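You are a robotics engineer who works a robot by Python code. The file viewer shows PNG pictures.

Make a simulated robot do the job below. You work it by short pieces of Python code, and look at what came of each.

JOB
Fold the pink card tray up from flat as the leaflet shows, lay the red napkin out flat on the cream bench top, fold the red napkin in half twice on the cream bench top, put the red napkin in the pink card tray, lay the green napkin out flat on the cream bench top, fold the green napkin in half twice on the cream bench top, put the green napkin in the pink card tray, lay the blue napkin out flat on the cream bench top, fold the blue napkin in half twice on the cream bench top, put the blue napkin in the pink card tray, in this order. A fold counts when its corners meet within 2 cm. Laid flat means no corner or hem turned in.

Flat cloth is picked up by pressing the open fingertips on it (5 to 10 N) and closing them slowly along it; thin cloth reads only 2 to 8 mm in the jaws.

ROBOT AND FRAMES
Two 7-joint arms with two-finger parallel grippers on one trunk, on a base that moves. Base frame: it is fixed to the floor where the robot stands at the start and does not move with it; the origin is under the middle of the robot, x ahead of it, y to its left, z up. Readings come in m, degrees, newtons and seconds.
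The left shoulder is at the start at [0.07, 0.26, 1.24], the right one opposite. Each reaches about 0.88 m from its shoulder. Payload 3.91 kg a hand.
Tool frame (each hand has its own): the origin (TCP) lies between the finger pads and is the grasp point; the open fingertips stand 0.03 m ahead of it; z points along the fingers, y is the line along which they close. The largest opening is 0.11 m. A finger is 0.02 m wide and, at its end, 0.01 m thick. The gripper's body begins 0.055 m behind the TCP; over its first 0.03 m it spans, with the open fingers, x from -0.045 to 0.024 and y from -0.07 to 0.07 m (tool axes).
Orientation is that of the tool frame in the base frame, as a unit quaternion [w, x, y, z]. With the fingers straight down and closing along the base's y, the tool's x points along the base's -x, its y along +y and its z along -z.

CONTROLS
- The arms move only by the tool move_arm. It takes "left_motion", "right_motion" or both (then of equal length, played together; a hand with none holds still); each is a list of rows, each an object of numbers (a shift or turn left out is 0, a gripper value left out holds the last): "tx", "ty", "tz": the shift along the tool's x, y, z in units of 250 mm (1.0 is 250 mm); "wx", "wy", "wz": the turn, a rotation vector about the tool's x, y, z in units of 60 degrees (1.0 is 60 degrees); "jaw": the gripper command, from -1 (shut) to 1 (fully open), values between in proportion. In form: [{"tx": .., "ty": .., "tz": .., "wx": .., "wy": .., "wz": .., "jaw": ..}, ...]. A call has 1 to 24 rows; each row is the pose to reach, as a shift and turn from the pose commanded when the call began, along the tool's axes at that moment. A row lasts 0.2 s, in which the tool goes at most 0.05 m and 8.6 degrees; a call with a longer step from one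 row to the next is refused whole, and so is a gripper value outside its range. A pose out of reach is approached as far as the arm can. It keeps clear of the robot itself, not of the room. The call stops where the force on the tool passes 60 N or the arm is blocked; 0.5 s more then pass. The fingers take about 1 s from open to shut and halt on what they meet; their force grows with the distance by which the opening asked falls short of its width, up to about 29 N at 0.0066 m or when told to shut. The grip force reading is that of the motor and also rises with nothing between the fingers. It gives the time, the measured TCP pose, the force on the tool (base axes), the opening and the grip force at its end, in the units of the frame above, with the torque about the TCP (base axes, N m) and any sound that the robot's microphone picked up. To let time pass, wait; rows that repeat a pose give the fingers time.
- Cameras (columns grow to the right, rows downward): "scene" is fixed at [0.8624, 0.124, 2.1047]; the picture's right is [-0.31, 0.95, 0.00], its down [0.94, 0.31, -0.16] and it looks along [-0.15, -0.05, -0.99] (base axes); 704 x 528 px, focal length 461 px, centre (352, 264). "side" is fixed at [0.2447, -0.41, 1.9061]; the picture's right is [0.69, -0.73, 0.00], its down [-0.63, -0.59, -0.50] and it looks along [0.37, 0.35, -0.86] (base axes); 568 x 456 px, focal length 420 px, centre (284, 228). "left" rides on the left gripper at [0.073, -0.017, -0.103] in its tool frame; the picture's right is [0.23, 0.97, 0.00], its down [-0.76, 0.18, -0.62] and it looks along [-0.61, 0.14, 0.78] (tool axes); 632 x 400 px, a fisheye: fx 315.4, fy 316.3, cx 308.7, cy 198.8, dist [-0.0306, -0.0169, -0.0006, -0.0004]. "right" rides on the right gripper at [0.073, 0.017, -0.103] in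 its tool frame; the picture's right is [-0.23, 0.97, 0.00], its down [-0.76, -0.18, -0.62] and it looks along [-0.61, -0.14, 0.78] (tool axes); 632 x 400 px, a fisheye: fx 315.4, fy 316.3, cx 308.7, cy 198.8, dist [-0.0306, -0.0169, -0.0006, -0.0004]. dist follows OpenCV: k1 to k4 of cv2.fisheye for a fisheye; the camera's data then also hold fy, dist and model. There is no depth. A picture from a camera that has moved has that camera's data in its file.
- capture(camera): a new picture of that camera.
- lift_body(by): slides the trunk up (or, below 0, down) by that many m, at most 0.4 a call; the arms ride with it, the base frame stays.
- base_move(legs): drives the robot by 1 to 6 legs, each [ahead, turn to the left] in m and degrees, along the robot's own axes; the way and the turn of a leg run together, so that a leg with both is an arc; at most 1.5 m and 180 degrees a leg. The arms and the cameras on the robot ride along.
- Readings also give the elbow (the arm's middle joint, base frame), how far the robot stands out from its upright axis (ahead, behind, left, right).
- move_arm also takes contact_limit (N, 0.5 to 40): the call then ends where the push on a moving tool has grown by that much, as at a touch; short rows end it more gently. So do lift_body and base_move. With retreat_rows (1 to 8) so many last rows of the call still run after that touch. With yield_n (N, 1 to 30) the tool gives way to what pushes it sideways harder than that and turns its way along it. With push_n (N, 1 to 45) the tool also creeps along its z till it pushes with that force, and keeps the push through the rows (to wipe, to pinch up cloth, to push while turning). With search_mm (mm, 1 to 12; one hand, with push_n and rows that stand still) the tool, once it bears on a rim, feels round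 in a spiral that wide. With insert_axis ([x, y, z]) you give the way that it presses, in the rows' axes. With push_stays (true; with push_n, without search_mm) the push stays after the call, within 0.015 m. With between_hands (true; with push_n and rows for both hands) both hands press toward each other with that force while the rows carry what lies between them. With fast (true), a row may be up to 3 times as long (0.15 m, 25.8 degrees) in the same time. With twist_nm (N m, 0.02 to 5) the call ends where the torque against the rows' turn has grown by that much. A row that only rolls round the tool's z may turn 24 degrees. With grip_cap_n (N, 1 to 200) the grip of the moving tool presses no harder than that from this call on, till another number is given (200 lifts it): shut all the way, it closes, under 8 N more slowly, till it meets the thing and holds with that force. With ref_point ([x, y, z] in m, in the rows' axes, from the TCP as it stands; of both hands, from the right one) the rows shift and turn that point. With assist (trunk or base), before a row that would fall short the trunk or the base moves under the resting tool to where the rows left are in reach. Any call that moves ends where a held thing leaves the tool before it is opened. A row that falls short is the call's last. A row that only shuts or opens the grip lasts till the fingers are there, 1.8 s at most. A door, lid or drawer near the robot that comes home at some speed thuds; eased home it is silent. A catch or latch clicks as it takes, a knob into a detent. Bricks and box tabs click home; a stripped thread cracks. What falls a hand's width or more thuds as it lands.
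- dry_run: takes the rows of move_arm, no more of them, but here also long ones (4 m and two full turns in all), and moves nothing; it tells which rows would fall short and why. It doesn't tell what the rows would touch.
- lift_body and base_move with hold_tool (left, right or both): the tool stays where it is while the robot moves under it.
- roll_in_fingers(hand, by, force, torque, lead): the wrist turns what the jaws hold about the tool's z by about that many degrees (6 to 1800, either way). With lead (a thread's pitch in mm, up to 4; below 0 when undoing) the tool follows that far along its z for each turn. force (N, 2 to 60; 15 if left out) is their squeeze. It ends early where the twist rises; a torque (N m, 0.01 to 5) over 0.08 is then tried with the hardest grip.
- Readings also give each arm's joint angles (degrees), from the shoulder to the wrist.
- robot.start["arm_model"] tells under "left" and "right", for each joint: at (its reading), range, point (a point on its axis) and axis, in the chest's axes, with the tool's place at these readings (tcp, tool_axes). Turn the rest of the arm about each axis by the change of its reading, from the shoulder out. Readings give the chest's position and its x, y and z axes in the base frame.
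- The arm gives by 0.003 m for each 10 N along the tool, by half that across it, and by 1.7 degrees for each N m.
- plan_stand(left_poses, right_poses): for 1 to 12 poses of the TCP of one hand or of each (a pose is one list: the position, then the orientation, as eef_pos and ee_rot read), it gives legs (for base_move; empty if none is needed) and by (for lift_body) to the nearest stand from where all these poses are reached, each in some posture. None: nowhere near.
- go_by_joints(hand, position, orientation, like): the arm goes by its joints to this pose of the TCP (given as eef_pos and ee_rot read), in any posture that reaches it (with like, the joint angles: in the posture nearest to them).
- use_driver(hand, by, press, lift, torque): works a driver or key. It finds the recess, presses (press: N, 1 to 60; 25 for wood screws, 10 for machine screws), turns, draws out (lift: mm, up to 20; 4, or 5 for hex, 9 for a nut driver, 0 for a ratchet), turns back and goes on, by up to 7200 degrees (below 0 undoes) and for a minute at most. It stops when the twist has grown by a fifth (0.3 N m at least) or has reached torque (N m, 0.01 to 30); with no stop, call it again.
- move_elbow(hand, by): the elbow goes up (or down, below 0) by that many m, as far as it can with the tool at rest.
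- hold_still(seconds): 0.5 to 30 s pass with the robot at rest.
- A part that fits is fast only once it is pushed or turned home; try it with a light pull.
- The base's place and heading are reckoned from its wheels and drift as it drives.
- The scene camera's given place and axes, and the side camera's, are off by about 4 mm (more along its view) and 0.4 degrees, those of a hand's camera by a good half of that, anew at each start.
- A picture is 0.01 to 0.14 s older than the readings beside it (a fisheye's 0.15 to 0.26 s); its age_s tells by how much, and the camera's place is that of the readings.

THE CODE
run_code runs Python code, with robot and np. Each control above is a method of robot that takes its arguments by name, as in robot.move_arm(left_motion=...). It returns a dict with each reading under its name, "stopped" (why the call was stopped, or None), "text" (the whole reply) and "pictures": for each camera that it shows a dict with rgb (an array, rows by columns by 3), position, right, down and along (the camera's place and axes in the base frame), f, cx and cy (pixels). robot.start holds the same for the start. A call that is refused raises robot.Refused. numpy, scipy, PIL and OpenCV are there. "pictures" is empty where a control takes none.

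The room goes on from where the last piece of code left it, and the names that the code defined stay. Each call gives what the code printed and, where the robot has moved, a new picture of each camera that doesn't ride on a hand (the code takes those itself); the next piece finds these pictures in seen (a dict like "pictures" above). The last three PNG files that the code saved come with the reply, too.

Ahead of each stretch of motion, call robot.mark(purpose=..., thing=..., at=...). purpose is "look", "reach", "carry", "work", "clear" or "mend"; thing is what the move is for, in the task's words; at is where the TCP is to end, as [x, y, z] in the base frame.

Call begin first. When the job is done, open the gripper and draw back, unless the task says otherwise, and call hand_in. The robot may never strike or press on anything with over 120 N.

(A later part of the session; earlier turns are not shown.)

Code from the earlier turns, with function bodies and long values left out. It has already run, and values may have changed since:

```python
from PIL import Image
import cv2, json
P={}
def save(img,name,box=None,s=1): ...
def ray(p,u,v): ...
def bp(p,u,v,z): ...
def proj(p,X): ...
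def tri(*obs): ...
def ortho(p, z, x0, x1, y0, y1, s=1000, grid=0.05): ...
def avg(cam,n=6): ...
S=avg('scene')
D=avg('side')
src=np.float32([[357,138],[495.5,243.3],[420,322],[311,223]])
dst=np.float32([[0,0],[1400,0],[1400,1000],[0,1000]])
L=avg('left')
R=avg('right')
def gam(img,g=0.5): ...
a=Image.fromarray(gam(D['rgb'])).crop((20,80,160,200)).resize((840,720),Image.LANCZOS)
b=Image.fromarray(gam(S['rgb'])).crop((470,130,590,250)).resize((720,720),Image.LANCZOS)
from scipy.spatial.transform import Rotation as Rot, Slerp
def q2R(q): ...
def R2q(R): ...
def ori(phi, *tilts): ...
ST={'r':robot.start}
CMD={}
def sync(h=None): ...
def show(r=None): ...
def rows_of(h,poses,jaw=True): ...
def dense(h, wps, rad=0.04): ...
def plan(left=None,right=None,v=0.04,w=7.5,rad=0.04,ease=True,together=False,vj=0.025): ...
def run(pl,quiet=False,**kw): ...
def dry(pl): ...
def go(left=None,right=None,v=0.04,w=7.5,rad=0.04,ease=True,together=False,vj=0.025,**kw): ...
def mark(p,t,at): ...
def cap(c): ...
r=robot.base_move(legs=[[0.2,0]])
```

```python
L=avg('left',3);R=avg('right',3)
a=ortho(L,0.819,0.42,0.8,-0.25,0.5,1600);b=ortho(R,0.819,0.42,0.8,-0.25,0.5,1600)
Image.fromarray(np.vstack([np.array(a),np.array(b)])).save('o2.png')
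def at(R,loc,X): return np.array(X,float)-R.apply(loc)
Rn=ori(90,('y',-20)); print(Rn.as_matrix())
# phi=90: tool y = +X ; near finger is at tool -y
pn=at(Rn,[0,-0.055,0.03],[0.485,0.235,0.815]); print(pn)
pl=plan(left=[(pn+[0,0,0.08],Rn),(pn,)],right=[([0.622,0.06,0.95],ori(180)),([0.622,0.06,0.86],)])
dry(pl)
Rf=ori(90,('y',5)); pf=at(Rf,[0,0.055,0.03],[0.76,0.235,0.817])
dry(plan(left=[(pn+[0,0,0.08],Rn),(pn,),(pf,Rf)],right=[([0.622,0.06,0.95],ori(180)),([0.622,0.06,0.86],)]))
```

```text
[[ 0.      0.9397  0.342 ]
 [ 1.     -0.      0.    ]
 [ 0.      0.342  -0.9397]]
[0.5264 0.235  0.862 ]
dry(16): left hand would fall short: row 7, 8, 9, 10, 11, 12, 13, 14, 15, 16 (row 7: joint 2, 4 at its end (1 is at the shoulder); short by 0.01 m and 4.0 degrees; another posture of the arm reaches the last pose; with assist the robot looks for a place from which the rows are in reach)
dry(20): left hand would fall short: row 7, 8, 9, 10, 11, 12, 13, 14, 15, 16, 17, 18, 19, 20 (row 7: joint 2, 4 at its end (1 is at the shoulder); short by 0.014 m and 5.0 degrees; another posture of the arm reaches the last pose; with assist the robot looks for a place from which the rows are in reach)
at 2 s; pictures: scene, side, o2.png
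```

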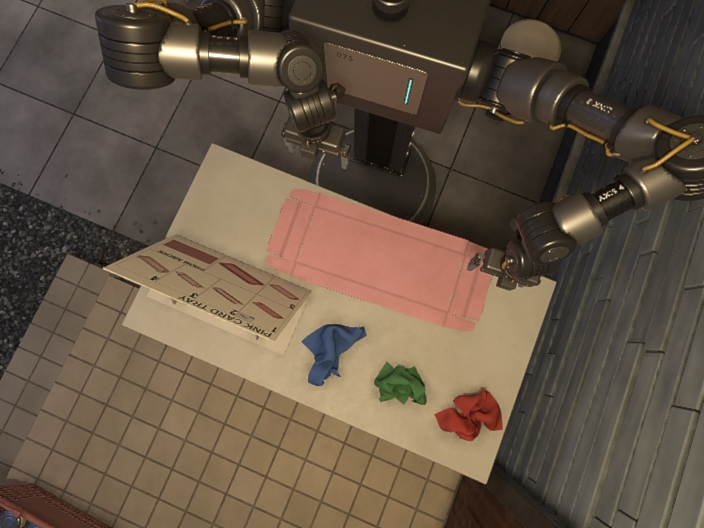

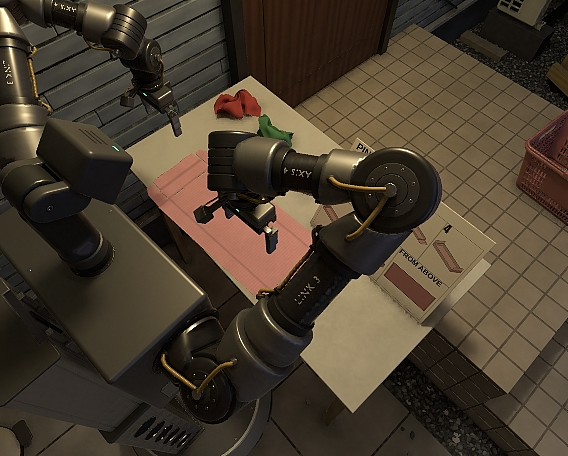

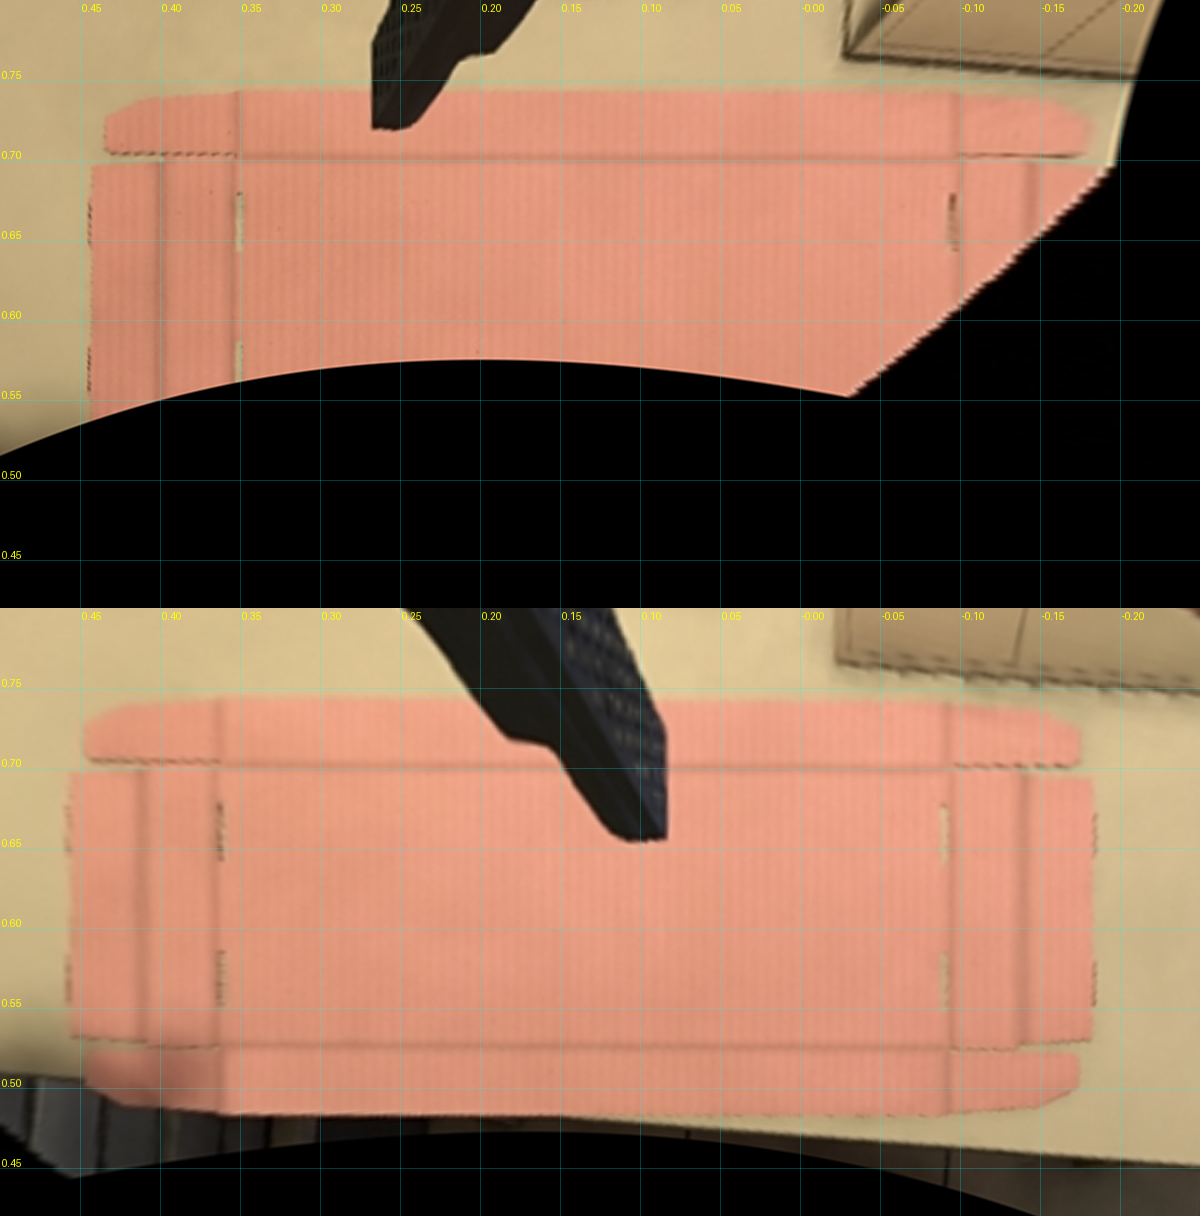

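```python
AM=robot.start['arm_model']
from scipy.optimize import least_squares
def _rod(a,t):
    K=np.array([[0,-a[2],a[1]],[a[2],0,-a[0]],[-a[1],a[0],0]]); return np.eye(3)+np.sin(t)*K+(1-np.cos(t))*K@K
def fk(h,q,chest=None):
    m=AM[h]; Rm=np.eye(3); t=np.zeros(3); pts=[];axs=[]
    for i in range(7):
        a=np.array(m['axis'][i]);a=a/np.linalg.norm(a);p=np.array(m['point'][i])
        pts.append(Rm@p+t);axs.append(Rm@a)
        Ri=_rod(a,np.radians(q[i]-m['at'][i])); t=t+Rm@(p-Ri@p); Rm=Rm@Ri
    c=np.array(ST['r']['chest position']) if chest is None else np.array(chest)
    C=np.array(ST['r']['chest axes']).T
    return C@(Rm@np.array(m['tcp'])+t)+c, C@Rm@np.array(m['tool_axes']).T, np.array(pts)@C.T+c, np.array(axs)@C.T
for h in ['left','right']:
    print(fk(h,ST['r'][h+'_joint angles'])[0],ST['r'][h+'_eef_pos'])
    p,Rm,pts,axs=fk(h,[0]*7); print(p,Rm,pts,axs,sep='\n')
def ik(h,p,R,q0,chest=None,it=60):
    q=np.array(q0,float); lo,hi=np.array(AM[h]['range']).T
    for k in range(it):
        pp,Rm,pts,axs=fk(h,q,chest)
        e=np.r_[p-pp,0.2*Rot.from_matrix(R.as_matrix()@Rm.T).as_rotvec()]
        if np.linalg.norm(e)<2e-4: return q,True
        J=np.vstack([np.cross(axs,pp-pts).T,0.2*axs.T])
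        dq=J.T@np.linalg.solve(J@J.T+1e-4*np.eye(6),e)
        q=np.clip(q+np.clip(np.degrees(dq),-20,20),lo,hi)
    return q,False
def sols(h,p,R,n=60,chest=None,top=8):
    lo,hi=np.array(AM[h]['range']).T; out=[]; rg=np.random.default_rng(0)
    for i in range(n):
        q,ok=ik(h,np.array(p),R,lo+(hi-lo)*rg.uniform(.1,.9,7),chest)
        if ok: out.append((min(np.min(q-lo),np.min(hi-q)),q,fk(h,q,chest)[2][3]))
    out.sort(key=lambda x:-x[0])
    for m,q,e in out[:top]: print('  margin %.0f'%m,q.round(0),e.round(2))
    return out
print('near');_=sols('left',pn,Rn)
print('far');_=sols('left',pf,Rf)
print('left end');_=sols('left',[0.615,0.39,0.855],ori(0))
print('left end180');_=sols('left',[0.615,0.39,0.855],ori(180))
print('right hold');_=sols('right',[0.615,0.06,0.855],ori(180))
print('right end');_=sols('right',[0.615,-0.13,0.855],ori(180))
```

```text
[0.6166 0.3929 1.0891] [0.6143, 0.3915, 1.09]
[0.269  0.2616 0.3618]
[[-1.      0.0006  0.0032]
 [ 0.0006  1.      0.0001]
 [-0.0032  0.0001 -1.    ]]
[[0.2661 0.1891 1.2399]
 [0.2661 0.2615 1.2399]
 [0.2665 0.2615 1.1265]
 [0.2983 0.2616 0.8616]
 [0.2681 0.2615 0.6294]
 [0.2683 0.2616 0.5518]
 [0.2685 0.2616 0.4968]]
[[-0.0005 -1.     -0.0002]
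 [ 1.     -0.0005  0.0032]
 [-0.0032 -0.0001  1.    ]
 [-0.0006 -1.     -0.0001]
 [ 1.     -0.0005  0.0032]
 [-0.0005 -1.     -0.0001]
 [-0.0032 -0.0001  1.    ]]
[ 0.5054 -0.065   1.1789] [0.5043, -0.0657, 1.1794]
[ 0.2685 -0.2587  0.3619]
[[-1.      0.0006  0.0032]
 [ 0.0006  1.      0.0001]
 [-0.0032  0.0001 -1.    ]]
[[ 0.2659 -0.1865  1.2399]
 [ 0.2658 -0.2588  1.2399]
 [ 0.2662 -0.2588  1.1264]
 [ 0.298  -0.2588  0.8616]
 [ 0.2678 -0.2587  0.6294]
 [ 0.268  -0.2588  0.5519]
 [ 0.2681 -0.2587  0.4969]]
[[-0.0005 -1.     -0.0002]
 [-1.      0.0004 -0.0031]
 [ 0.0031  0.0001 -1.    ]
 [-0.0005 -1.     -0.0002]
 [-1.      0.0005 -0.0033]
 [-0.0006 -1.     -0.0002]
 [ 0.0032  0.0001 -1.    ]]
near
  margin 0 [ -14.    1.   -5.  144.   -6. -110.  -80.] [0.21 0.27 0.86]
  margin 0 [ -10.   17.  -20.  144.    9. -110.  -73.] [0.23 0.36 0.87]
far
  margin 19 [  95.   24. -128.   94.  -55.    7.   69.] [0.62 0.39 1.25]
  margin 15 [  97.   23. -132.   95.  -52.    8.   71.] [0.62 0.39 1.26]
  margin 6 [  81.   30. -100.   90.  -78.   -4.   61.] [0.61 0.42 1.18]
  margin 6 [  81.   30. -100.   90.  -78.   -4.   61.] [0.6  0.42 1.18]
  margin 5 [ 80.  30. -98.  90. -79.  -5.  60.] [0.6  0.42 1.17]
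  margin 2 [ 77.  30. -94.  89. -82.  -6.  59.] [0.6  0.42 1.16]
  margin 2 [ 77.  30. -94.  89. -82.  -6.  59.] [0.6  0.42 1.16]
  margin 1 [ 77.  30. -93.  89. -83.  -7.  59.] [0.6  0.42 1.16]
left end
  margin 22 [  94.   55. -125.  114.  -60.  -10.  -34.] [0.5  0.56 1.24]
  margin 19 [  96.   54. -128.  114.  -58.  -10.  -34.] [0.51 0.55 1.25]
  margin 15 [  98.   53. -132.  115.  -56.   -9.  -33.] [0.51 0.55 1.26]
  margin 15 [  85.   58. -110.  114.  -69.  -12.  -36.] [0.49 0.57 1.21]
  margin 13 [ 99. -10. 134. 115.  48.  -8.  -9.] [0.64 0.22 1.28]
  margin 11 [ 101.   52. -136.  115.  -53.   -8.  -33.] [0.52 0.55 1.27]
  margin 10 [  78.   59. -100.  113.  -74.  -13.  -37.] [0.48 0.57 1.19]
  margin 9 [101.  -7. 138. 115.  43.  -7. -10.] [0.64 0.23 1.29]
left end180
  margin 22 [  93.   56. -122.  114.  -62.  -10.  145.] [0.5  0.56 1.24]
  margin 16 [  98.   54. -131.  115.  -56.   -9.  146.] [0.51 0.55 1.25]
  margin 1 [ 67.  59. -83. 112. -83. -16. 142.] [0.47 0.57 1.16]
  margin 0 [ 65.  59. -80. 112. -84. -16. 141.] [0.47 0.57 1.15]
  margin 0 [ 106.   48. -147.  115.  -45.   -7.  149.] [0.53 0.53 1.29]
  margin 0 [ 65.  59. -80. 112. -84. -16. 141.] [0.47 0.57 1.15]
  margin 0 [ 65.  59. -80. 112. -84. -16. 141.] [0.47 0.57 1.15]
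  margin 0 [ 65.  59. -80. 112. -84. -16. 141.] [0.47 0.57 1.15]
right hold
  margin 8 [  95.  -15. -124.   91.  -54.    4. -163.] [ 0.62 -0.13  1.26]
  margin 0 [ 105.  -23. -139.   94.  -34.   10. -154.] [ 0.6  -0.09  1.3 ]
right end
  margin 0 [ 106.    1. -147.  116.  -32.   -5. -168.] [ 0.64 -0.25  1.32]
  margin 0 [ 106.    1. -147.  116.  -32.   -5. -168.] [ 0.64 -0.25  1.32]
at 2 s; pictures: none, as the robot has not moved
```

```python
def fam(h,p,R,chest,n=40):
    lo,hi=np.array(AM[h]['range']).T; out=[]; rg=np.random.default_rng(1)
    for i in range(n):
        q,ok=ik(h,np.array(p),R,lo+(hi-lo)*rg.uniform(.1,.9,7),chest,40)
        if ok: out.append((min(np.min(q-lo),np.min(hi-q)),q,fk(h,q,chest)[2][3]))
    out.sort(key=lambda x:-x[0]); keep=[]
    for o in out:
        if all(np.abs(o[1]-k[1]).max()>35 for k in keep): keep.append(o)
    for m,q,e in keep[:4]: print('     margin %.0f'%m,q.round(0),e.round(2))
for cz in [1.33,1.42]:
    ch=[0.196,0.0015,cz]; print('=== chest',cz)
    for nm,h,p,R in [('near','left',pn,Rn),('far','left',pf,Rf),('lend','left',[0.615,0.39,0.855],ori(180)),('lhold','left',[0.615,0.08,0.855],ori(180)),('rhold','right',[0.615,0.06,0.855],ori(180)),('rhold2','right',[0.615,0.18,0.855],ori(180)),('rend','right',[0.615,-0.13,0.855],ori(180)),('rend90','right',[0.615,-0.13,0.855],ori(90))]:
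        print(nm); fam(h,p,R,ch)
```

```text
=== chest 1.33
near
     margin 14 [  69.   30. -124.  130.  -70.  -62.  100.] [0.58 0.43 1.19]
     margin 14 [  9.  38. -72. 130.  66. -91. -80.] [0.33 0.47 1.02]
     margin 14 [-12.  26. -35. 130.  29. -90. -76.] [0.22 0.41 0.98]
     margin 6 [-17. -17.  21. 130. -50. -91. -67.] [0.19 0.16 0.97]
far
     margin 26 [  80.   23. -121.   82.  -57.    0.   60.] [0.62 0.39 1.25]
     margin 4 [  19.   -1.   -2.   87.   -1. -111.  -86.] [0.42 0.25 0.98]
     margin 3 [ 62.  27. -83.  75. -81. -18.  46.] [0.58 0.4  1.17]
     margin 2 [  21.   -8.   15.   85.  -37. -113.  -65.] [0.43 0.21 0.99]
lend
     margin 28 [  74.   54. -113.  103.  -56.  -16.  136.] [0.5  0.55 1.25]
     margin 1 [   5.   13.    2.  104.   35. -114.  -35.] [0.33 0.35 0.97]
     margin 1 [  13.   -8.   42.  104.  -39. -114.   -3.] [0.38 0.23 0.97]
     margin 0 [ 40.  52. -58.  99. -84. -29. 126.] [0.44 0.54 1.15]
lhold
     margin 3 [  13.    1.  -40.  101.   26. -112.   15.] [0.37 0.25 0.97]
     margin 3 [   6.  -12.  -14.  101.  -26. -112.   40.] [0.34 0.18 0.97]
     margin 1 [ 62.  12. -92.  94. -83. -28. 170.] [0.6  0.31 1.15]
     margin 0 [  89.   -2. -140.  100.  -41.   -8. -172.] [0.64 0.23 1.3 ]
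rhold
     margin 9 [  18.  -13.  -48.   84.   19. -106.   30.] [ 0.4  -0.15  0.99]
     margin 6 [  15.  -17.  -32.   84.  -21. -106.   55.] [ 0.38 -0.13  0.99]
     margin 2 [  84.  -18. -132.   80.  -50.    0. -170.] [ 0.61 -0.12  1.27]
     margin 0 [  66.   -9. -100.   73.  -77.  -21.  172.] [ 0.6  -0.17  1.18]
rhold2
rend
     margin 3 [   5.   -7.  -12.  105.  -15. -112.   27.] [ 0.33 -0.21  0.96]
     margin 2 [  12.    7.  -39.  104.   34. -113.    6.] [ 0.37 -0.28  0.97]
     margin 0 [ 60.  20. -89.  99. -84. -29. 167.] [ 0.58 -0.36  1.15]
rend90
     margin 25 [  79.   15. -121.  102.  -59.  -17.  -95.] [ 0.63 -0.33  1.24]
     margin 3 [   5.   -4.  -17.  105.   -7. -112.  113.] [ 0.33 -0.22  0.96]
     margin 0 [   5.  -16.    3.  104.  -44. -115.  129.] [ 0.33 -0.15  0.97]
=== chest 1.42
near
     margin 30 [ 30.  44. -86. 114. -34. -66.  29.] [0.41 0.5  1.17]
     margin 30 [ -3.  36. -42. 114. -27. -71. -12.] [0.27 0.47 1.1 ]
     margin 30 [-21.   7. -14. 114.  14. -73. -89.] [0.16 0.3  1.06]
     margin 29 [-17.  21. -23. 115.  -6. -73. -53.] [0.19 0.39 1.07]
far
     margin 30 [  67.   19. -116.   64.  -54.   -2.   48.] [0.6  0.36 1.27]
     margin 21 [ 22.   0.   6.  66. -48. -94. -48.] [0.44 0.26 1.08]
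     margin 20 [  19.   -1.   -8.   71.   21.  -95. -103.] [0.42 0.25 1.07]
     margin 18 [  25.   -5.  -11.   60.   64.  -91. -142.] [0.45 0.22 1.09]
lend
     margin 37 [  61.   48. -110.   88.  -47.  -17.  126.] [0.5  0.52 1.28]
     margin 19 [  7.  -0.  32.  89. -40. -96.   8.] [0.34 0.28 1.05]
     margin 19 [  5.   5.   7.  88.  42. -96. -50.] [0.33 0.3  1.05]
     margin 17 [ 35.  48. -62.  84. -67. -31. 111.] [0.44 0.52 1.2 ]
lhold
     margin 20 [  8.  -3. -33.  86.  22. -95.  11.] [0.34 0.22 1.05]
     margin 18 [ 12.  -5. -42.  81.  60. -95. -18.] [0.37 0.21 1.06]
     margin 18 [  7.  -5. -19.  86. -30. -95.  49.] [0.34 0.22 1.05]
     margin 11 [ 50.  11. -88.  77. -73. -36. 150.] [0.56 0.3  1.18]
rhold
     margin 12 [ 34. -11. -51.  53. -71. -69. 120.] [ 0.49 -0.16  1.13]
     margin 11 [  56.  -12. -101.   55.  -67.  -25.  155.] [ 0.56 -0.15  1.21]
     margin 10 [ 17. -13. -38.  68. -18. -89.  58.] [ 0.4  -0.15  1.08]
     margin 6 [ 15. -17. -44.  65.  35. -88.  12.] [ 0.38 -0.13  1.08]
rhold2
rend
     margin 19 [  5.  -0. -27.  90.  21. -96.   6.] [ 0.33 -0.24  1.05]
     margin 19 [  5.  -4. -10.  89. -35. -96.  44.] [ 0.33 -0.22  1.05]
     margin 18 [ 11.  -0. -39.  84.  66. -97. -27.] [ 0.36 -0.24  1.05]
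     margin 11 [ 49.  18. -86.  82. -73. -37. 147.] [ 0.55 -0.35  1.18]
rend90
     margin 29 [  65.   14. -118.   86.  -55.  -21. -109.] [ 0.6  -0.33  1.25]
     margin 19 [  4.  -2. -17.  91.  -9. -96. 116.] [ 0.32 -0.23  1.05]
     margin 18 [  9.   0. -36.  86.  55. -97.  71.] [ 0.35 -0.24  1.05]
     margin 18 [  6.  -5.  -7.  88. -45. -96. 142.] [ 0.34 -0.22  1.05]
at 2 s; pictures: none, as the robot has not moved
```

```python
for uv in [(616,42),(570,160),(531,265)]: print(bp(S,*uv,0))
mark('reach','pink card tray',[0.614,0.39,1.27])
r=robot.lift_body(by=0.18);ST['r']=r;sync();show();print(r['chest position'],r['trunk travel left (down, up)'])
hl=np.array([0.51,0.085,0.94]);hr=np.array([0.60,-0.10,0.93])
print('L');fam('left',hl,Rn,None,80);print('R');fam('right',hr,ori(180),None,80)
```

```text
[-0.9333  0.9284  0.    ]
[-0.2583  0.8579  0.    ]
[0.2936 0.8085 0.    ]
t 4.5 stopped None {}
left [0.6202 0.3912 1.2662] z [ 0.002  0.    -1.   ] phi 180.0 F [-0.7, -0.5, 0.3] w 0.11 g 0.1 
    q [-35.5, 130.9, 33.9, 124.3, -63.5, 21.2, 153.3] el [0.4407, 0.5357, 1.6128]
right [ 0.5079 -0.0654  1.358 ] z [ 0.     0.002 -1.   ] phi 179.9 F [-0.4, 0.0, -0.1] w 0.1102 g 0.1 
    q [130.3, 12.1, -86.1, 133.8, -68.1, 35.8, -139.7] el [0.5523, -0.3075, 1.6617]
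[0.1999, 0.0011, 1.4171] [-0.93, 0.01]
L
     margin 16 [ 13.  23. -71. 123.   3. -99. -20.] [0.36 0.38 1.07]
     margin 15 [  -2.   13.  -44.  122.  -36. -100.   -9.] [0.28 0.33 1.04]
     margin 15 [  33.   23. -103.  122.   45. -100.  -32.] [0.46 0.38 1.11]
     margin 12 [  -9.   -2.  -21.  121.  -72. -103.   -1.] [0.24 0.24 1.04]
R
     margin 5 [   3.   -6.  -20.  105.  -12. -110.   31.] [ 0.32 -0.21  1.04]
     margin 4 [  10.    4.  -40.  104.   28. -111.   13.] [ 0.36 -0.27  1.05]
     margin 2 [   3.  -18.    1.  102.  -50. -113.   48.] [ 0.32 -0.14  1.06]
     margin 1 [ 59.  16. -92.  98. -83. -31. 171.] [ 0.59 -0.33  1.23]
at 5 s; pictures: scene, side
```

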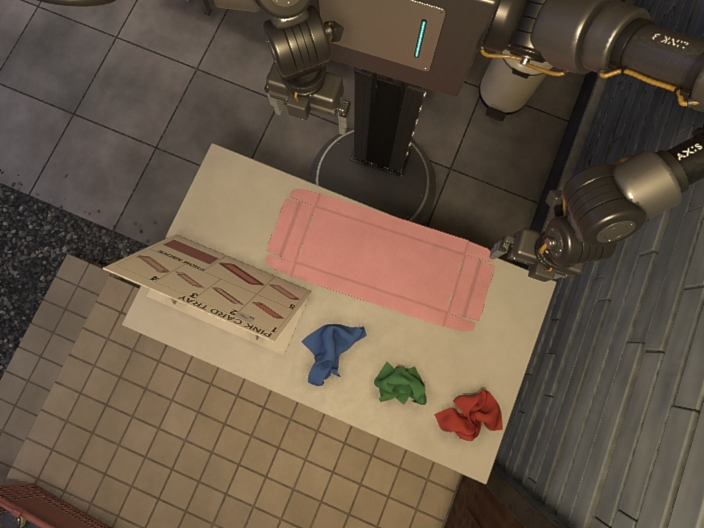

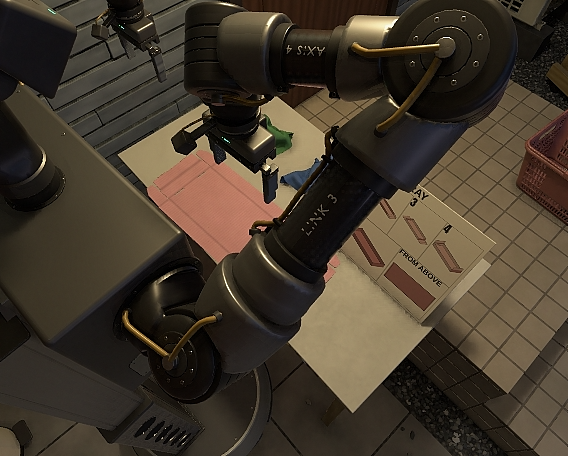

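```python
Rh=ori(180,('y',-15))
hr=np.array([0.58,-0.11,0.95])
ql,ok=ik('left',hl,Rn,[5,18,-55,122,-15,-99,-15]);print(ql,ok)
qr,ok=ik('right',hr,Rh,[5,5,-35,105,0,-100,25]);print(qr,ok)
for h,q1 in [('left',ql),('right',qr)]:
    q0=np.array(ST['r'][h+'_joint angles'])
    for s in np.linspace(0,1,11):
        p,Rm,pts,_=fk(h,q0+(q1-q0)*s);print(h,round(s,1),p.round(2),Rm[:,2].round(2),'el',pts[3].round(2),'wr',pts[5].round(2))
```

```text
[  5.003   18.9299 -56.8394 122.743  -16.4602 -99.2828 -14.9012] True
[   3.0518   11.1556  -40.411   117.59      2.9267 -101.2959   38.76  ] True
left 0.0 [0.62 0.39 1.27] [ 0. -0. -1.] el [0.44 0.54 1.61] wr [0.62 0.39 1.46]
left 0.1 [0.63 0.44 1.23] [ 0.17 -0.05 -0.98] el [0.4  0.58 1.57] wr [0.6  0.45 1.42]
left 0.2 [0.63 0.48 1.19] [ 0.31 -0.07 -0.95] el [0.36 0.62 1.52] wr [0.57 0.49 1.37]
left 0.3 [0.62 0.5  1.14] [ 0.42 -0.05 -0.9 ] el [0.32 0.64 1.45] wr [0.54 0.51 1.31]
left 0.4 [0.6  0.5  1.08] [ 0.49 -0.02 -0.87] el [0.29 0.64 1.38] wr [0.51 0.5  1.24]
left 0.5 [0.59 0.47 1.02] [ 0.52  0.02 -0.85] el [0.27 0.62 1.31] wr [0.49 0.47 1.18]
left 0.6 [0.58 0.42 0.97] [ 0.52  0.05 -0.85] el [0.26 0.6  1.24] wr [0.48 0.41 1.13]
left 0.7 [0.56 0.35 0.93] [ 0.49  0.06 -0.87] el [0.27 0.55 1.17] wr [0.47 0.34 1.1 ]
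left 0.8 [0.55 0.27 0.91] [ 0.44  0.05 -0.89] el [0.28 0.5  1.12] wr [0.47 0.26 1.08]
left 0.9 [0.53 0.18 0.92] [ 0.39  0.03 -0.92] el [0.3  0.43 1.08] wr [0.46 0.17 1.09]
left 1.0 [0.51 0.09 0.94] [ 0.34 -0.   -0.94] el [0.32 0.36 1.05] wr [0.45 0.09 1.12]
right 0.0 [ 0.51 -0.07  1.36] [ 0.  0. -1.] el [ 0.56 -0.31  1.66] wr [ 0.51 -0.07  1.55]
right 0.1 [0.5  0.01 1.34] [-0.1   0.32 -0.94] el [ 0.6  -0.31  1.6 ] wr [ 0.52 -0.05  1.52]
right 0.2 [0.5  0.07 1.34] [-0.18  0.61 -0.77] el [ 0.63 -0.31  1.52] wr [ 0.53 -0.04  1.49]
right 0.3 [0.51 0.12 1.36] [-0.17  0.84 -0.52] el [ 0.65 -0.31  1.44] wr [ 0.54 -0.03  1.46]
right 0.4 [0.55 0.15 1.38] [-0.03  0.96 -0.26] el [ 0.64 -0.31  1.36] wr [ 0.55 -0.03  1.43]
right 0.5 [0.6  0.15 1.37] [ 0.21  0.97 -0.09] el [ 0.62 -0.31  1.28] wr [ 0.57 -0.03  1.39]
right 0.6 [0.67 0.13 1.34] [ 0.49  0.87 -0.07] el [ 0.58 -0.31  1.21] wr [ 0.57 -0.04  1.35]
right 0.7 [0.71 0.08 1.26] [ 0.7   0.68 -0.22] el [ 0.53 -0.31  1.15] wr [ 0.58 -0.05  1.31]
right 0.8 [0.72 0.02 1.16] [ 0.75  0.44 -0.49] el [ 0.47 -0.31  1.1 ] wr [ 0.58 -0.07  1.25]
right 0.9 [ 0.68 -0.05  1.05] [ 0.6   0.2  -0.77] el [ 0.39 -0.31  1.06] wr [ 0.56 -0.09  1.19]
right 1.0 [ 0.58 -0.11  0.95] [ 0.26  0.   -0.97] el [ 0.31 -0.31  1.04] wr [ 0.53 -0.11  1.13]
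at 5 s; pictures: none, as the robot has not moved
```

```python
mark('reach','pink card tray',hl)
try:
    r=robot.go_by_joints(hand='left',position=hl.tolist(),orientation=[float(x) for x in R2q(Rn)],like=[float(x) for x in ql]);ST['r']=r;sync();show()
    mark('reach','pink card tray',hr)
    r=robot.go_by_joints(hand='right',position=hr.tolist(),orientation=[float(x) for x in R2q(Rh)],like=[float(x) for x in qr]);ST['r']=r;sync();show()
except robot.Refused as e: print('refused',e)
```

```text
refused it found no way there; nothing moved
at 5 s; pictures: scene, side
```

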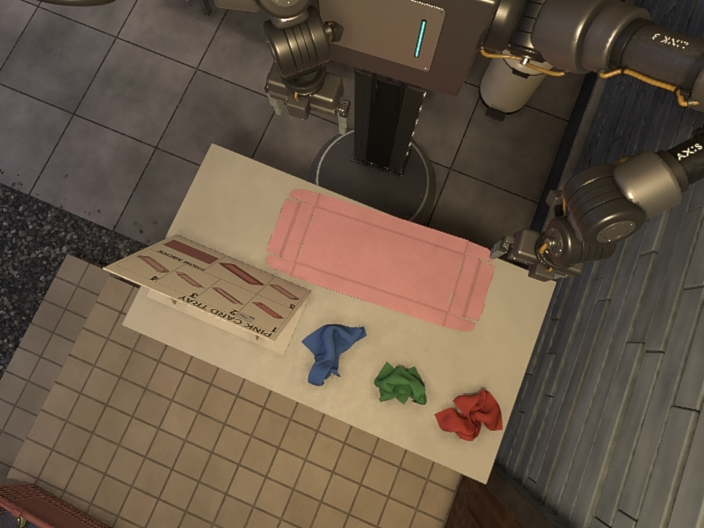

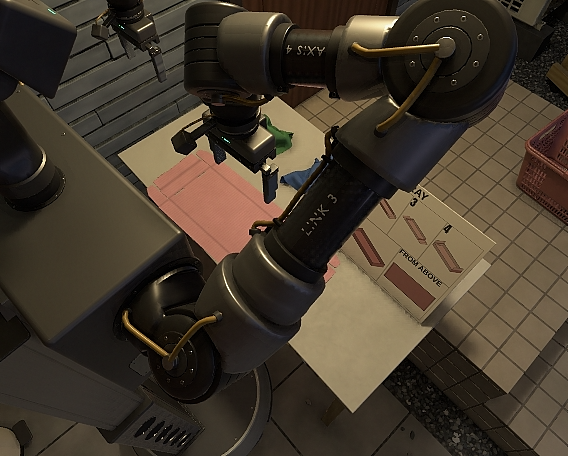

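```python
def dev(h,q1):
    q0=np.array(ST['r'][h+'_joint angles']);ps=np.array([fk(h,q0+(q1-q0)*s)[0] for s in np.linspace(0,1,15)])
    a,b=ps[0],ps[-1];t=np.clip((ps-a)@(b-a)/((b-a)@(b-a)),0,1)
    return round(np.linalg.norm(ps-a-t[:,None]*(b-a),axis=1).max(),3),round(ps[:,2].min()-min(a[2],b[2]),3)
for p in [[0.51,0.085,0.94],[0.52,0.15,0.95],[0.53,0.2,0.96],[0.54,0.25,0.97]]:
    for q0 in [[5,18,-55,122,-15,-99,-15],[5,30,-60,122,-45,-95,15],[20,35,-90,122,-55,-85,35]]:
        q,ok=ik('left',np.array(p),Rn,q0);print('L',p,ok,q.round(0),dev('left',q))
for p,Rr in [([0.58,-0.11,0.95],Rh),([0.6,-0.08,0.95],Rh),([0.62,-0.05,0.97],Rh)]:
    for q0 in [[5,5,-35,105,0,-100,25],[15,15,-60,115,50,-100,-10],[30,15,-85,115,65,-95,-30]]:
        q,ok=ik('right',np.array(p),Rr,q0);print('R',p,ok,q.round(0),dev('right',q))
```

```text
L [0.51, 0.085, 0.94] True [  5.  19. -57. 123. -16. -99. -15.] (np.float64(0.227), np.float64(-0.027))
L [0.51, 0.085, 0.94] True [  -1.   13.  -44.  122.  -35. -100.  -10.] (np.float64(0.24), np.float64(-0.035))
L [0.51, 0.085, 0.94] True [  3.  18. -53. 123. -22. -99. -13.] (np.float64(0.231), np.float64(-0.029))
L [0.52, 0.15, 0.95] True [ -4.  23. -43. 128.  -9. -96. -33.] (np.float64(0.188), np.float64(-0.009))
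L [0.52, 0.15, 0.95] True [ -8.  17. -33. 128. -23. -96. -31.] (np.float64(0.195), np.float64(-0.013))
L [0.52, 0.15, 0.95] True [ -1.  25. -49. 128.  -3. -96. -34.] (np.float64(0.185), np.float64(-0.007))
L [0.53, 0.2, 0.96] True [-11.  22. -32. 131.   4. -94. -55.] (np.float64(0.158), np.float64(-0.0))
L [0.53, 0.2, 0.96] True [-13.  18. -26. 131.  -3. -94. -55.] (np.float64(0.16), np.float64(-0.001))
L [0.53, 0.2, 0.96] True [ 10.  37. -69. 131.  41. -94. -57.] (np.float64(0.149), np.float64(0.0))
L [0.54, 0.25, 0.97] True [-13.  22. -27. 133.  28. -95. -83.] (np.float64(0.141), np.float64(0.0))
L [0.54, 0.25, 0.97] True [ -7.  30. -39. 133.  40. -95. -83.] (np.float64(0.14), np.float64(0.0))
L [0.54, 0.25, 0.97] True [  85.   22. -147.  133.  -45.  -60.   97.] (np.float64(0.172), np.float64(-0.018))
R [0.58, -0.11, 0.95] True [   3.   11.  -40.  118.    3. -101.   39.] (np.float64(0.248), np.float64(0.0))
R [0.58, -0.11, 0.95] True [  21.   20.  -74.  116.   55. -104.   21.] (np.float64(0.255), np.float64(0.0))
R [0.58, -0.11, 0.95] True [  36.   20.  -96.  114.   84. -108.   13.] (np.float64(0.262), np.float64(0.0))
R [0.6, -0.08, 0.95] True [   7.    8.  -43.  112.    3. -101.   41.] (np.float64(0.261), np.float64(0.0))
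R [0.6, -0.08, 0.95] True [  23.   15.  -73.  110.   55. -104.   19.] (np.float64(0.272), np.float64(0.0))
R [0.6, -0.08, 0.95] True [  35.   14.  -92.  107.   84. -110.    8.] (np.float64(0.282), np.float64(0.0))
R [0.62, -0.05, 0.97] True [  12.    4.  -45.  109.    3. -104.   42.] (np.float64(0.273), np.float64(0.0))
R [0.62, -0.05, 0.97] True [  27.   10.  -73.  107.   55. -108.   19.] (np.float64(0.286), np.float64(0.0))
R [0.62, -0.05, 0.97] True [  39.   10.  -92.  103.   84. -114.    9.] (np.float64(0.297), np.float64(0.0))
at 5 s; pictures: none, as the robot has not moved
```

```python
res=[]
for x in [0.5,0.58,0.66]:
  for y in [-0.25,-0.18,-0.1,-0.03]:
    for z in [0.93,1.0]:
      for tl in [0,-15,-30]:
        for tx in [0,20]:
          for q0 in [[5,5,-35,105,0,-100,25],[3,-15,0,105,-50,-100,50]]:
            q,ok=ik('right',np.array([x,y,z]),ori(180,('y',tl),('x',tx)),q0,it=30)
            if ok: res.append((dev('right',q)[0],x,y,z,tl,tx,q.round(0)))
res.sort(key=lambda a:a[0])
for a in res[:25]: print(a)
```

```text
(np.float64(0.125), 0.5, -0.25, 1.0, -30, 20, array([  54.,   60., -135.,  141.,   43.,  -55.,   78.]))
(np.float64(0.147), 0.5, -0.03, 1.0, -30, 20, array([ 17.,  22., -69., 132., -36., -90., 117.]))
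(np.float64(0.157), 0.5, -0.25, 1.0, -30, 0, array([-18.,  37., -27., 143., -14., -85.,  59.]))
(np.float64(0.157), 0.5, -0.18, 0.93, -30, 0, array([ 36.,  39., -98., 129., -29., -89., 125.]))
(np.float64(0.163), 0.5, -0.18, 0.93, -30, 0, array([  7.,  31., -51., 128., -76., -91., 133.]))
(np.float64(0.167), 0.5, -0.18, 1.0, -30, 0, array([  4.,  36., -54., 141., -23., -98.,  85.]))
(np.float64(0.167), 0.5, -0.03, 1.0, -30, 20, array([ -5.,   3., -31., 132., -81., -91., 118.]))
(np.float64(0.169), 0.5, -0.25, 0.93, -30, 20, array([-28.,  28.,  -3., 128., -42., -48.,  73.]))
(np.float64(0.175), 0.5, -0.1, 0.93, -30, 0, array([  8.,  20., -56., 122., -66., -99., 123.]))
(np.float64(0.176), 0.5, -0.1, 0.93, -30, 0, array([ 31.,  27., -96., 124., -14., -96., 109.]))
(np.float64(0.179), 0.5, -0.03, 0.93, -30, 0, array([  11.,   10.,  -63.,  114.,  -62., -104.,  124.]))
(np.float64(0.18), 0.5, -0.1, 1.0, -30, 0, array([  16.,   25.,  -72.,  135.,  -19., -108.,   92.]))
(np.float64(0.18), 0.58, -0.18, 0.93, -30, 0, array([ 15.,  34., -56., 121., -43., -82., 105.]))
(np.float64(0.181), 0.5, -0.18, 0.93, -30, 20, array([-27.,  15.,  -8., 128., -35., -58.,  58.]))
(np.float64(0.184), 0.5, -0.25, 0.93, -30, 20, array([-21.,  -2.,  30., 127., -84., -51.,  69.]))
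(np.float64(0.186), 0.5, -0.03, 0.93, -30, 0, array([  27.,   16.,  -91.,  116.,  -17., -100.,  107.]))
(np.float64(0.187), 0.5, -0.18, 1.0, -30, 0, array([-21.,  -4.,   2., 142., -67., -91.,  63.]))
(np.float64(0.19), 0.5, -0.18, 1.0, -15, 0, array([  -9.,   19.,  -34.,  139.,    3., -109.,   35.]))
(np.float64(0.19), 0.5, -0.03, 1.0, -30, 0, array([  21.,   14.,  -79.,  127.,  -16., -112.,   94.]))
(np.float64(0.192), 0.58, -0.1, 0.93, -30, 0, array([ 18.,  23., -62., 116., -39., -89., 103.]))
(np.float64(0.193), 0.58, -0.18, 1.0, -30, 0, array([  3.,  28., -43., 132.,  -3., -94.,  53.]))
(np.float64(0.194), 0.5, -0.03, 0.93, -30, 20, array([  53.,    9., -145.,  119.,   66.,  -81.,   88.]))
(np.float64(0.196), 0.58, -0.03, 1.0, -30, 20, array([  2.,   6., -32., 123., -54., -84.,  95.]))
(np.float64(0.198), 0.58, -0.03, 0.93, -30, 0, array([ 22.,  14., -69., 109., -35., -93., 104.]))
(np.float64(0.199), 0.5, -0.25, 1.0, -15, 0, array([ -18.,   16.,  -17.,  141.,   13., -106.,   10.]))
at 5 s; pictures: none, as the robot has not moved
```

```python
hl=np.array([0.52,0.18,0.955]);hr=np.array([0.52,-0.18,0.97]);Rh=ori(180,('y',-30))
ql,ok=ik('left',hl,Rn,[-1,25,-49,128,-3,-96,-34]);print(ql,ok,dev('left',ql))
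qr,ok=ik('right',hr,Rh,[6,34,-54,135,-35,-95,95]);print(qr,ok,dev('right',qr))
try:
    mark('reach','pink card tray',hl)
    r=robot.go_by_joints(hand='left',position=hl.tolist(),orientation=[float(x) for x in R2q(Rn)],like=[float(x) for x in ql]);ST['r']=r;sync();show()
    mark('reach','pink card tray',hr)
    r=robot.go_by_joints(hand='right',position=hr.tolist(),orientation=[float(x) for x in R2q(Rh)],like=[float(x) for x in qr]);ST['r']=r;sync();show()
except robot.Refused as e: print('refused',e)
```

```text
[ -5.6674  26.7024 -42.6301 130.8423   2.4634 -94.4854 -43.5059] True (np.float64(0.167), np.float64(-0.002))
[  4.7061  35.4619 -52.0821 133.9998 -31.7888 -91.636   91.7144] True (np.float64(0.174), np.float64(0.0))
refused it found no way there; nothing moved
at 5 s; pictures: scene, side
```

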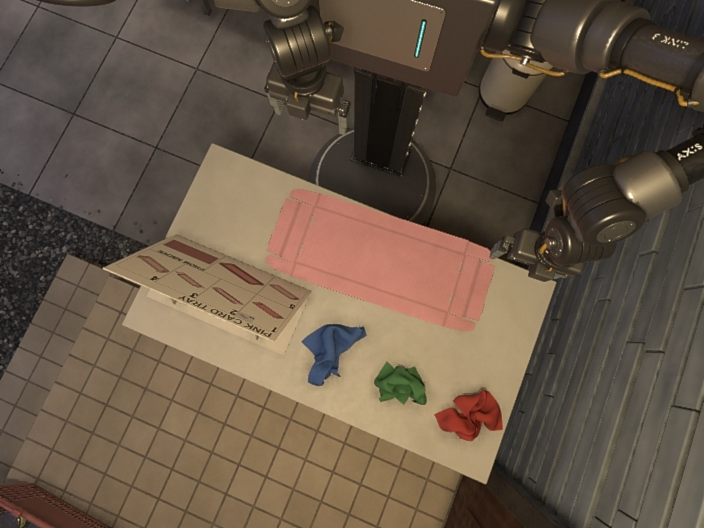

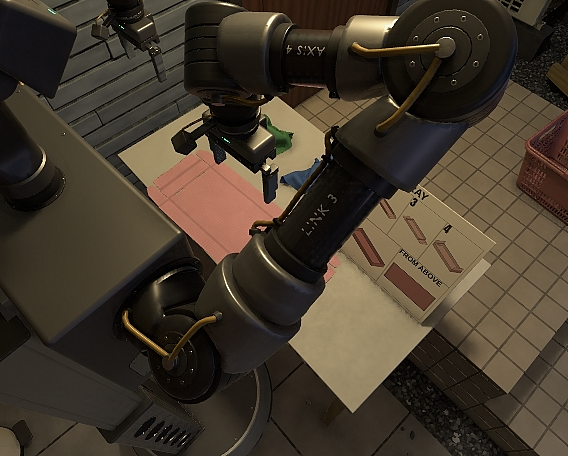

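```python
def try_joint(h,cands,thing='pink card tray',purpose='reach'):
    for p,Rr,q0 in cands:
        q,ok=ik(h,np.array(p),Rr,q0)
        print(p,ok,q.round(0),dev(h,q))
        if not ok: continue
        try:
            mark(purpose,thing,p)
            r=robot.go_by_joints(hand=h,position=[float(x) for x in p],orientation=[float(x) for x in R2q(Rr)],like=[float(x) for x in q]);ST['r']=r;sync();show();return True
        except robot.Refused as e: print('   refused',e)
    return False
R30=ori(90,('y',-30))
ok=try_joint('left',[([0.56,0.22,0.96],R30,[0,35,-45,122,0,-80,-30]),([0.58,0.28,0.98],R30,[0,40,-45,122,0,-80,-40]),([0.60,0.33,1.0],R30,[0,40,-40,122,0,-80,-40]),([0.62,0.36,1.03],ori(110,('y',-35)),[0,45,-35,122,-20,-75,0]),([0.62,0.39,1.05],ori(130,('y',-35)),[-10,55,-25,122,-40,-65,30])])
```

```text
[0.56, 0.22, 0.96] True [  1.  39. -49. 130.  -2. -83. -29.] (np.float64(0.15), np.float64(0.0))
   refused it found no way there; nothing moved
[0.58, 0.28, 0.98] True [ -16.   -2.   -1.  131.   23.  -85. -113.] (np.float64(0.143), np.float64(0.0))
   refused it found no way there; nothing moved
[0.6, 0.33, 1.0] True [ 13.  49. -27. 130. -84. -60.  40.] (np.float64(0.174), np.float64(0.0))
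   refused it found no way there; nothing moved
[0.62, 0.36, 1.03] True [ 14.  60. -33. 131. -62. -57.  49.] (np.float64(0.143), np.float64(0.0))
t 7.6 stopped None {}
left [0.6215 0.3603 1.0291] z [ 0.579 -0.    -0.816] phi 106.6 F [-0.2, 0.3, -0.4] w 0.11 g 0.0 
    q [13.3, 59.8, -32.3, 130.0, -60.5, -56.8, 47.0] el [0.3423, 0.578, 1.2269]
right [ 0.5074 -0.0659  1.3583] z [ 0.     0.002 -1.   ] phi 179.9 F [0.1, 0.5, -0.1] w 0.1102 g 0.0 
    q [129.9, 12.1, -85.9, 133.9, -68.3, 35.6, -139.6] el [0.5562, -0.3106, 1.6584]
at 8 s; pictures: scene, side
```

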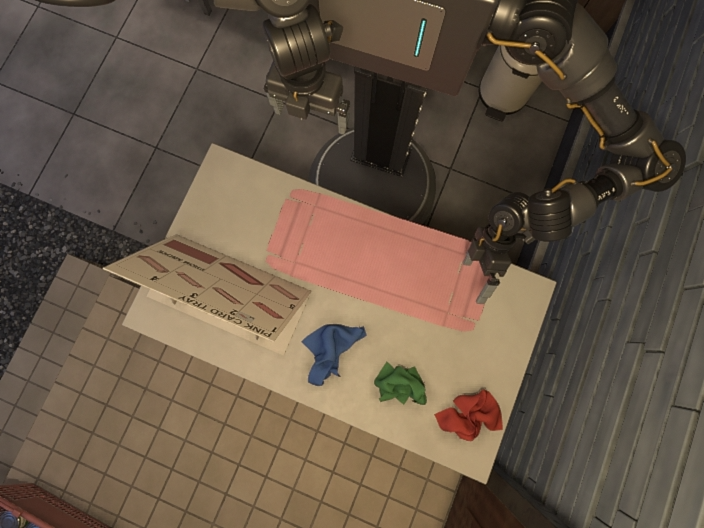

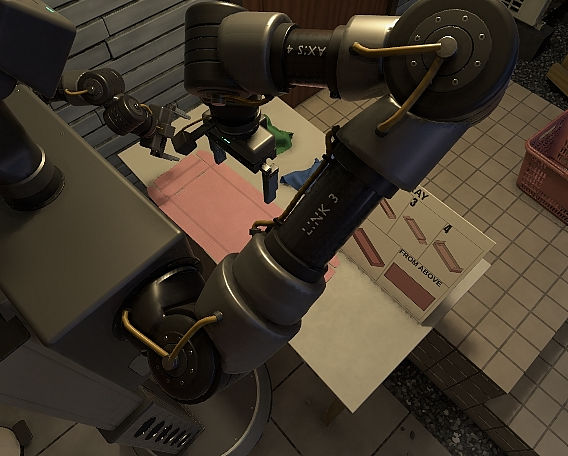

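```python
pn2=pn+[-0.02,-0.16,0.005];pf2=pf+[-0.02,-0.16,0.005]
dry(plan(left=[(pn2+[0,0,0.08],Rn),(pn2,)]))
dry(plan(left=[(pn2+[0,0,0.08],Rn),(pn2,),(pf2+[0,0,0.06],Rf),(pf2,)]))
dry(plan(left=[(pn2+[0,0,0.08],Rn),(pn2,),(pf2+[0,0,0.06],Rf),(pf2,),([0.6,0.2,0.9],ori(180)),([0.6,0.23,0.855],ori(180))]))
dry(plan(left=[(pn2+[0,0,0.08],Rn),(pn2,),(pf2+[0,0,0.06],Rf),(pf2,),([0.6,0.2,0.9],ori(0)),([0.6,0.23,0.855],ori(0))]))
for phi in [180,270,90]:
    print(phi)
    dry(plan(right=[([0.6,-0.1,1.0],ori(phi)),([0.6,-0.1,0.855],)]))
    dry(plan(right=[([0.6,-0.1,1.0],ori(phi)),([0.6,-0.1,0.855],),([0.6,-0.3,0.855],)]))
dry(plan(right=[([0.55,-0.1,1.2],ori(90)),([0.6,-0.1,1.0],ori(0)),([0.6,-0.1,0.855],),([0.6,-0.3,0.855],),([0.6,0.05,0.855],),([0.75,-0.1,0.855],)]))
```

```text
dry(12): every row is in reach
dry(17): every row is in reach
dry(30): every row is in reach
dry(30): every row is in reach
180
dry(15): right hand would fall short: row 14, 15 (row 14: joint 3, 7 at its end (1 is at the shoulder); short by 0.027 m and 1.0 degrees; another posture of the arm reaches the last pose; with assist the robot looks for a place from which the rows are in reach)
dry(20): right hand would fall short: row 14, 15, 16, 17, 18, 19, 20 (row 14: joint 3, 7 at its end (1 is at the shoulder); short by 0.037 m and 0.0 degrees; another posture of the arm reaches the last pose; with assist the robot looks for a place from which the rows are in reach)
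270
dry(18): right hand would fall short: row 5, 6, 7, 8, 9, 10, 11, 12, 13, 14, 15, 16, 17, 18 (row 5: joint 5, 7 at its end (1 is at the shoulder); short by 0.009 m and 2.0 degrees; another posture of the arm reaches the last pose; with assist the robot looks for a place from which the rows are in reach)
dry(22): right hand would fall short: row 5, 6, 7, 8, 9, 10, 11, 12, 13, 14, 15, 16, 17, 18, 19, 20, 21, 22 (row 5: joint 5, 7 at its end (1 is at the shoulder); short by 0.015 m and 4.0 degrees; another posture of the arm reaches the last pose; with assist the robot looks for a place from which the rows are in reach)
90
dry(18): every row is in reach
dry(22): every row is in reach
dry(47): every row is in reach
at 8 s; pictures: scene, side
```

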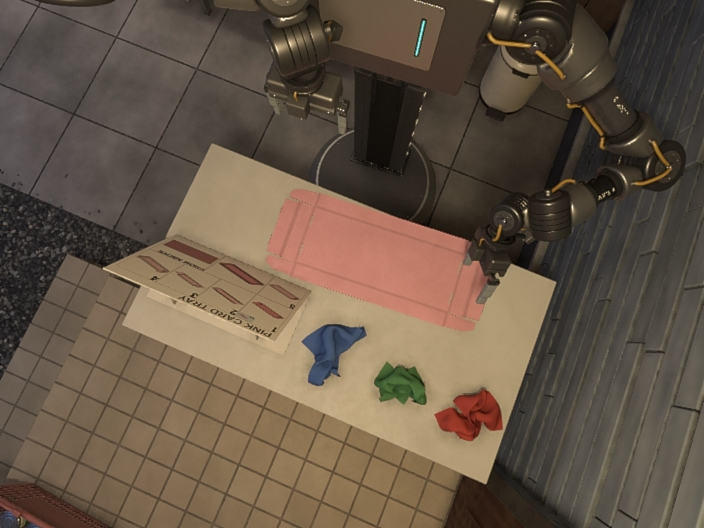

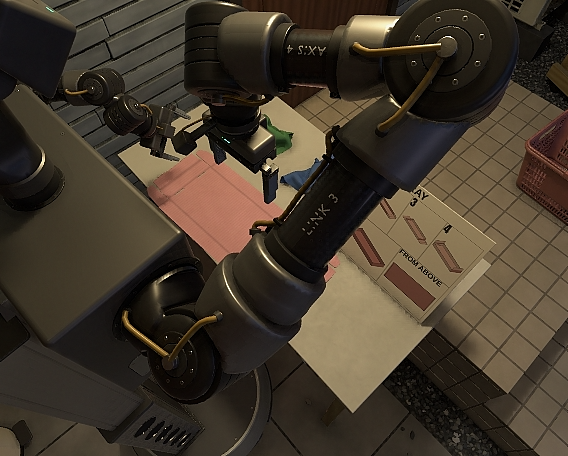

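```python
c=[([0.55,-0.2,0.98],ori(180,('y',-35)),[15,45,-55,130,-50,-70,110]),
   ([0.56,-0.25,1.0],ori(180,('y',-40)),[15,55,-45,133,-55,-60,110]),
   ([0.56,-0.25,1.02],ori(200,('y',-40),('x',15)),[25,60,-55,133,-60,-50,100]),
   ([0.56,-0.25,1.05],ori(220,('y',-45),('x',20)),[35,60,-70,135,-55,-45,90])]
for p,Rr,q0 in c:
    q,ok=ik('right',np.array(p),Rr,q0);print(p,ok,q.round(0),dev('right',q))
```

```text
[0.55, -0.2, 0.98] True [ 12.  39. -54. 133. -45. -88. 108.] (np.float64(0.163), np.float64(0.0))
[0.56, -0.25, 1.0] True [ 12.  41. -43. 137. -83. -84. 139.] (np.float64(0.144), np.float64(0.0))
[0.56, -0.25, 1.02] True [-12.  45. -25. 138. -23. -63.  61.] (np.float64(0.143), np.float64(0.0))
[0.56, -0.25, 1.05] True [-16.  47. -26. 142.  -8. -59.  33.] (np.float64(0.128), np.float64(0.0))
at 8 s; pictures: none, as the robot has not moved
```

```python
ok=try_joint('right',[c[0],c[2],c[3]])
```

```text
[0.55, -0.2, 0.98] True [ 12.  39. -54. 133. -45. -88. 108.] (np.float64(0.163), np.float64(0.0))
t 12.8 stopped None {}
left [0.6196 0.3607 1.03  ] z [ 0.579 -0.    -0.816] phi 106.6 F [-0.8, 0.5, -0.3] w 0.11 g 0.1 
    q [12.9, 59.8, -32.2, 130.0, -60.1, -56.8, 46.7] el [0.3399, 0.5781, 1.2267]
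right [ 0.5505 -0.2006  0.9783] z [ 0.574 -0.003 -0.819] phi 179.8 F [-0.2, -0.6, -0.1] w 0.1102 g 0.1 
    q [12.6, 39.2, -54.6, 132.9, -46.0, -88.0, 109.4] el [0.3518, -0.4812, 1.1215]
at 13 s; pictures: scene, side
```

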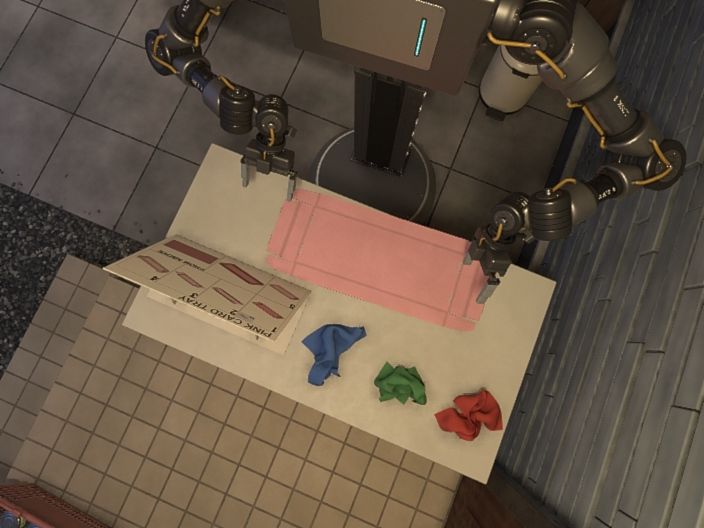

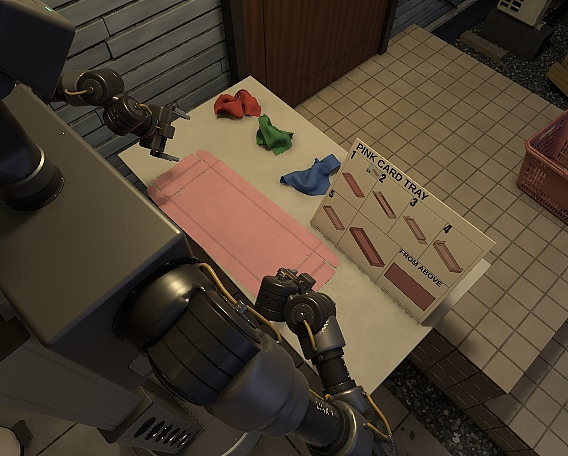

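```python
NEAR=[0,-0.055,0.03];FAR=[0,0.055,0.03]
pl=plan(left=[(at(Rn,NEAR,[0.468,0.235,0.865]),Rn)],right=[([0.60,-0.03,0.94],ori(180,('y',-8))),([0.614,0.045,0.875],ori(180))],rad=0.06)
r=dry(pl)
if 'every row' in r['text']:
    mark('reach','pink card tray',[0.614,0.045,0.875]); run(pl)
    L=avg('left',3);R=avg('right',3)
    Image.fromarray(np.vstack([L['rgb'],R['rgb']])).resize((948,1200),Image.LANCZOS).save('hands.png')
```

```text
dry(9): right hand would fall short: row 7, 8, 9 (row 7: the arm would meet the robot's body; short by 0.012 m and 1.0 degrees; another posture of the arm reaches the last pose; with assist the robot looks for a place from which the rows are in reach)
at 13 s; pictures: scene, side
```

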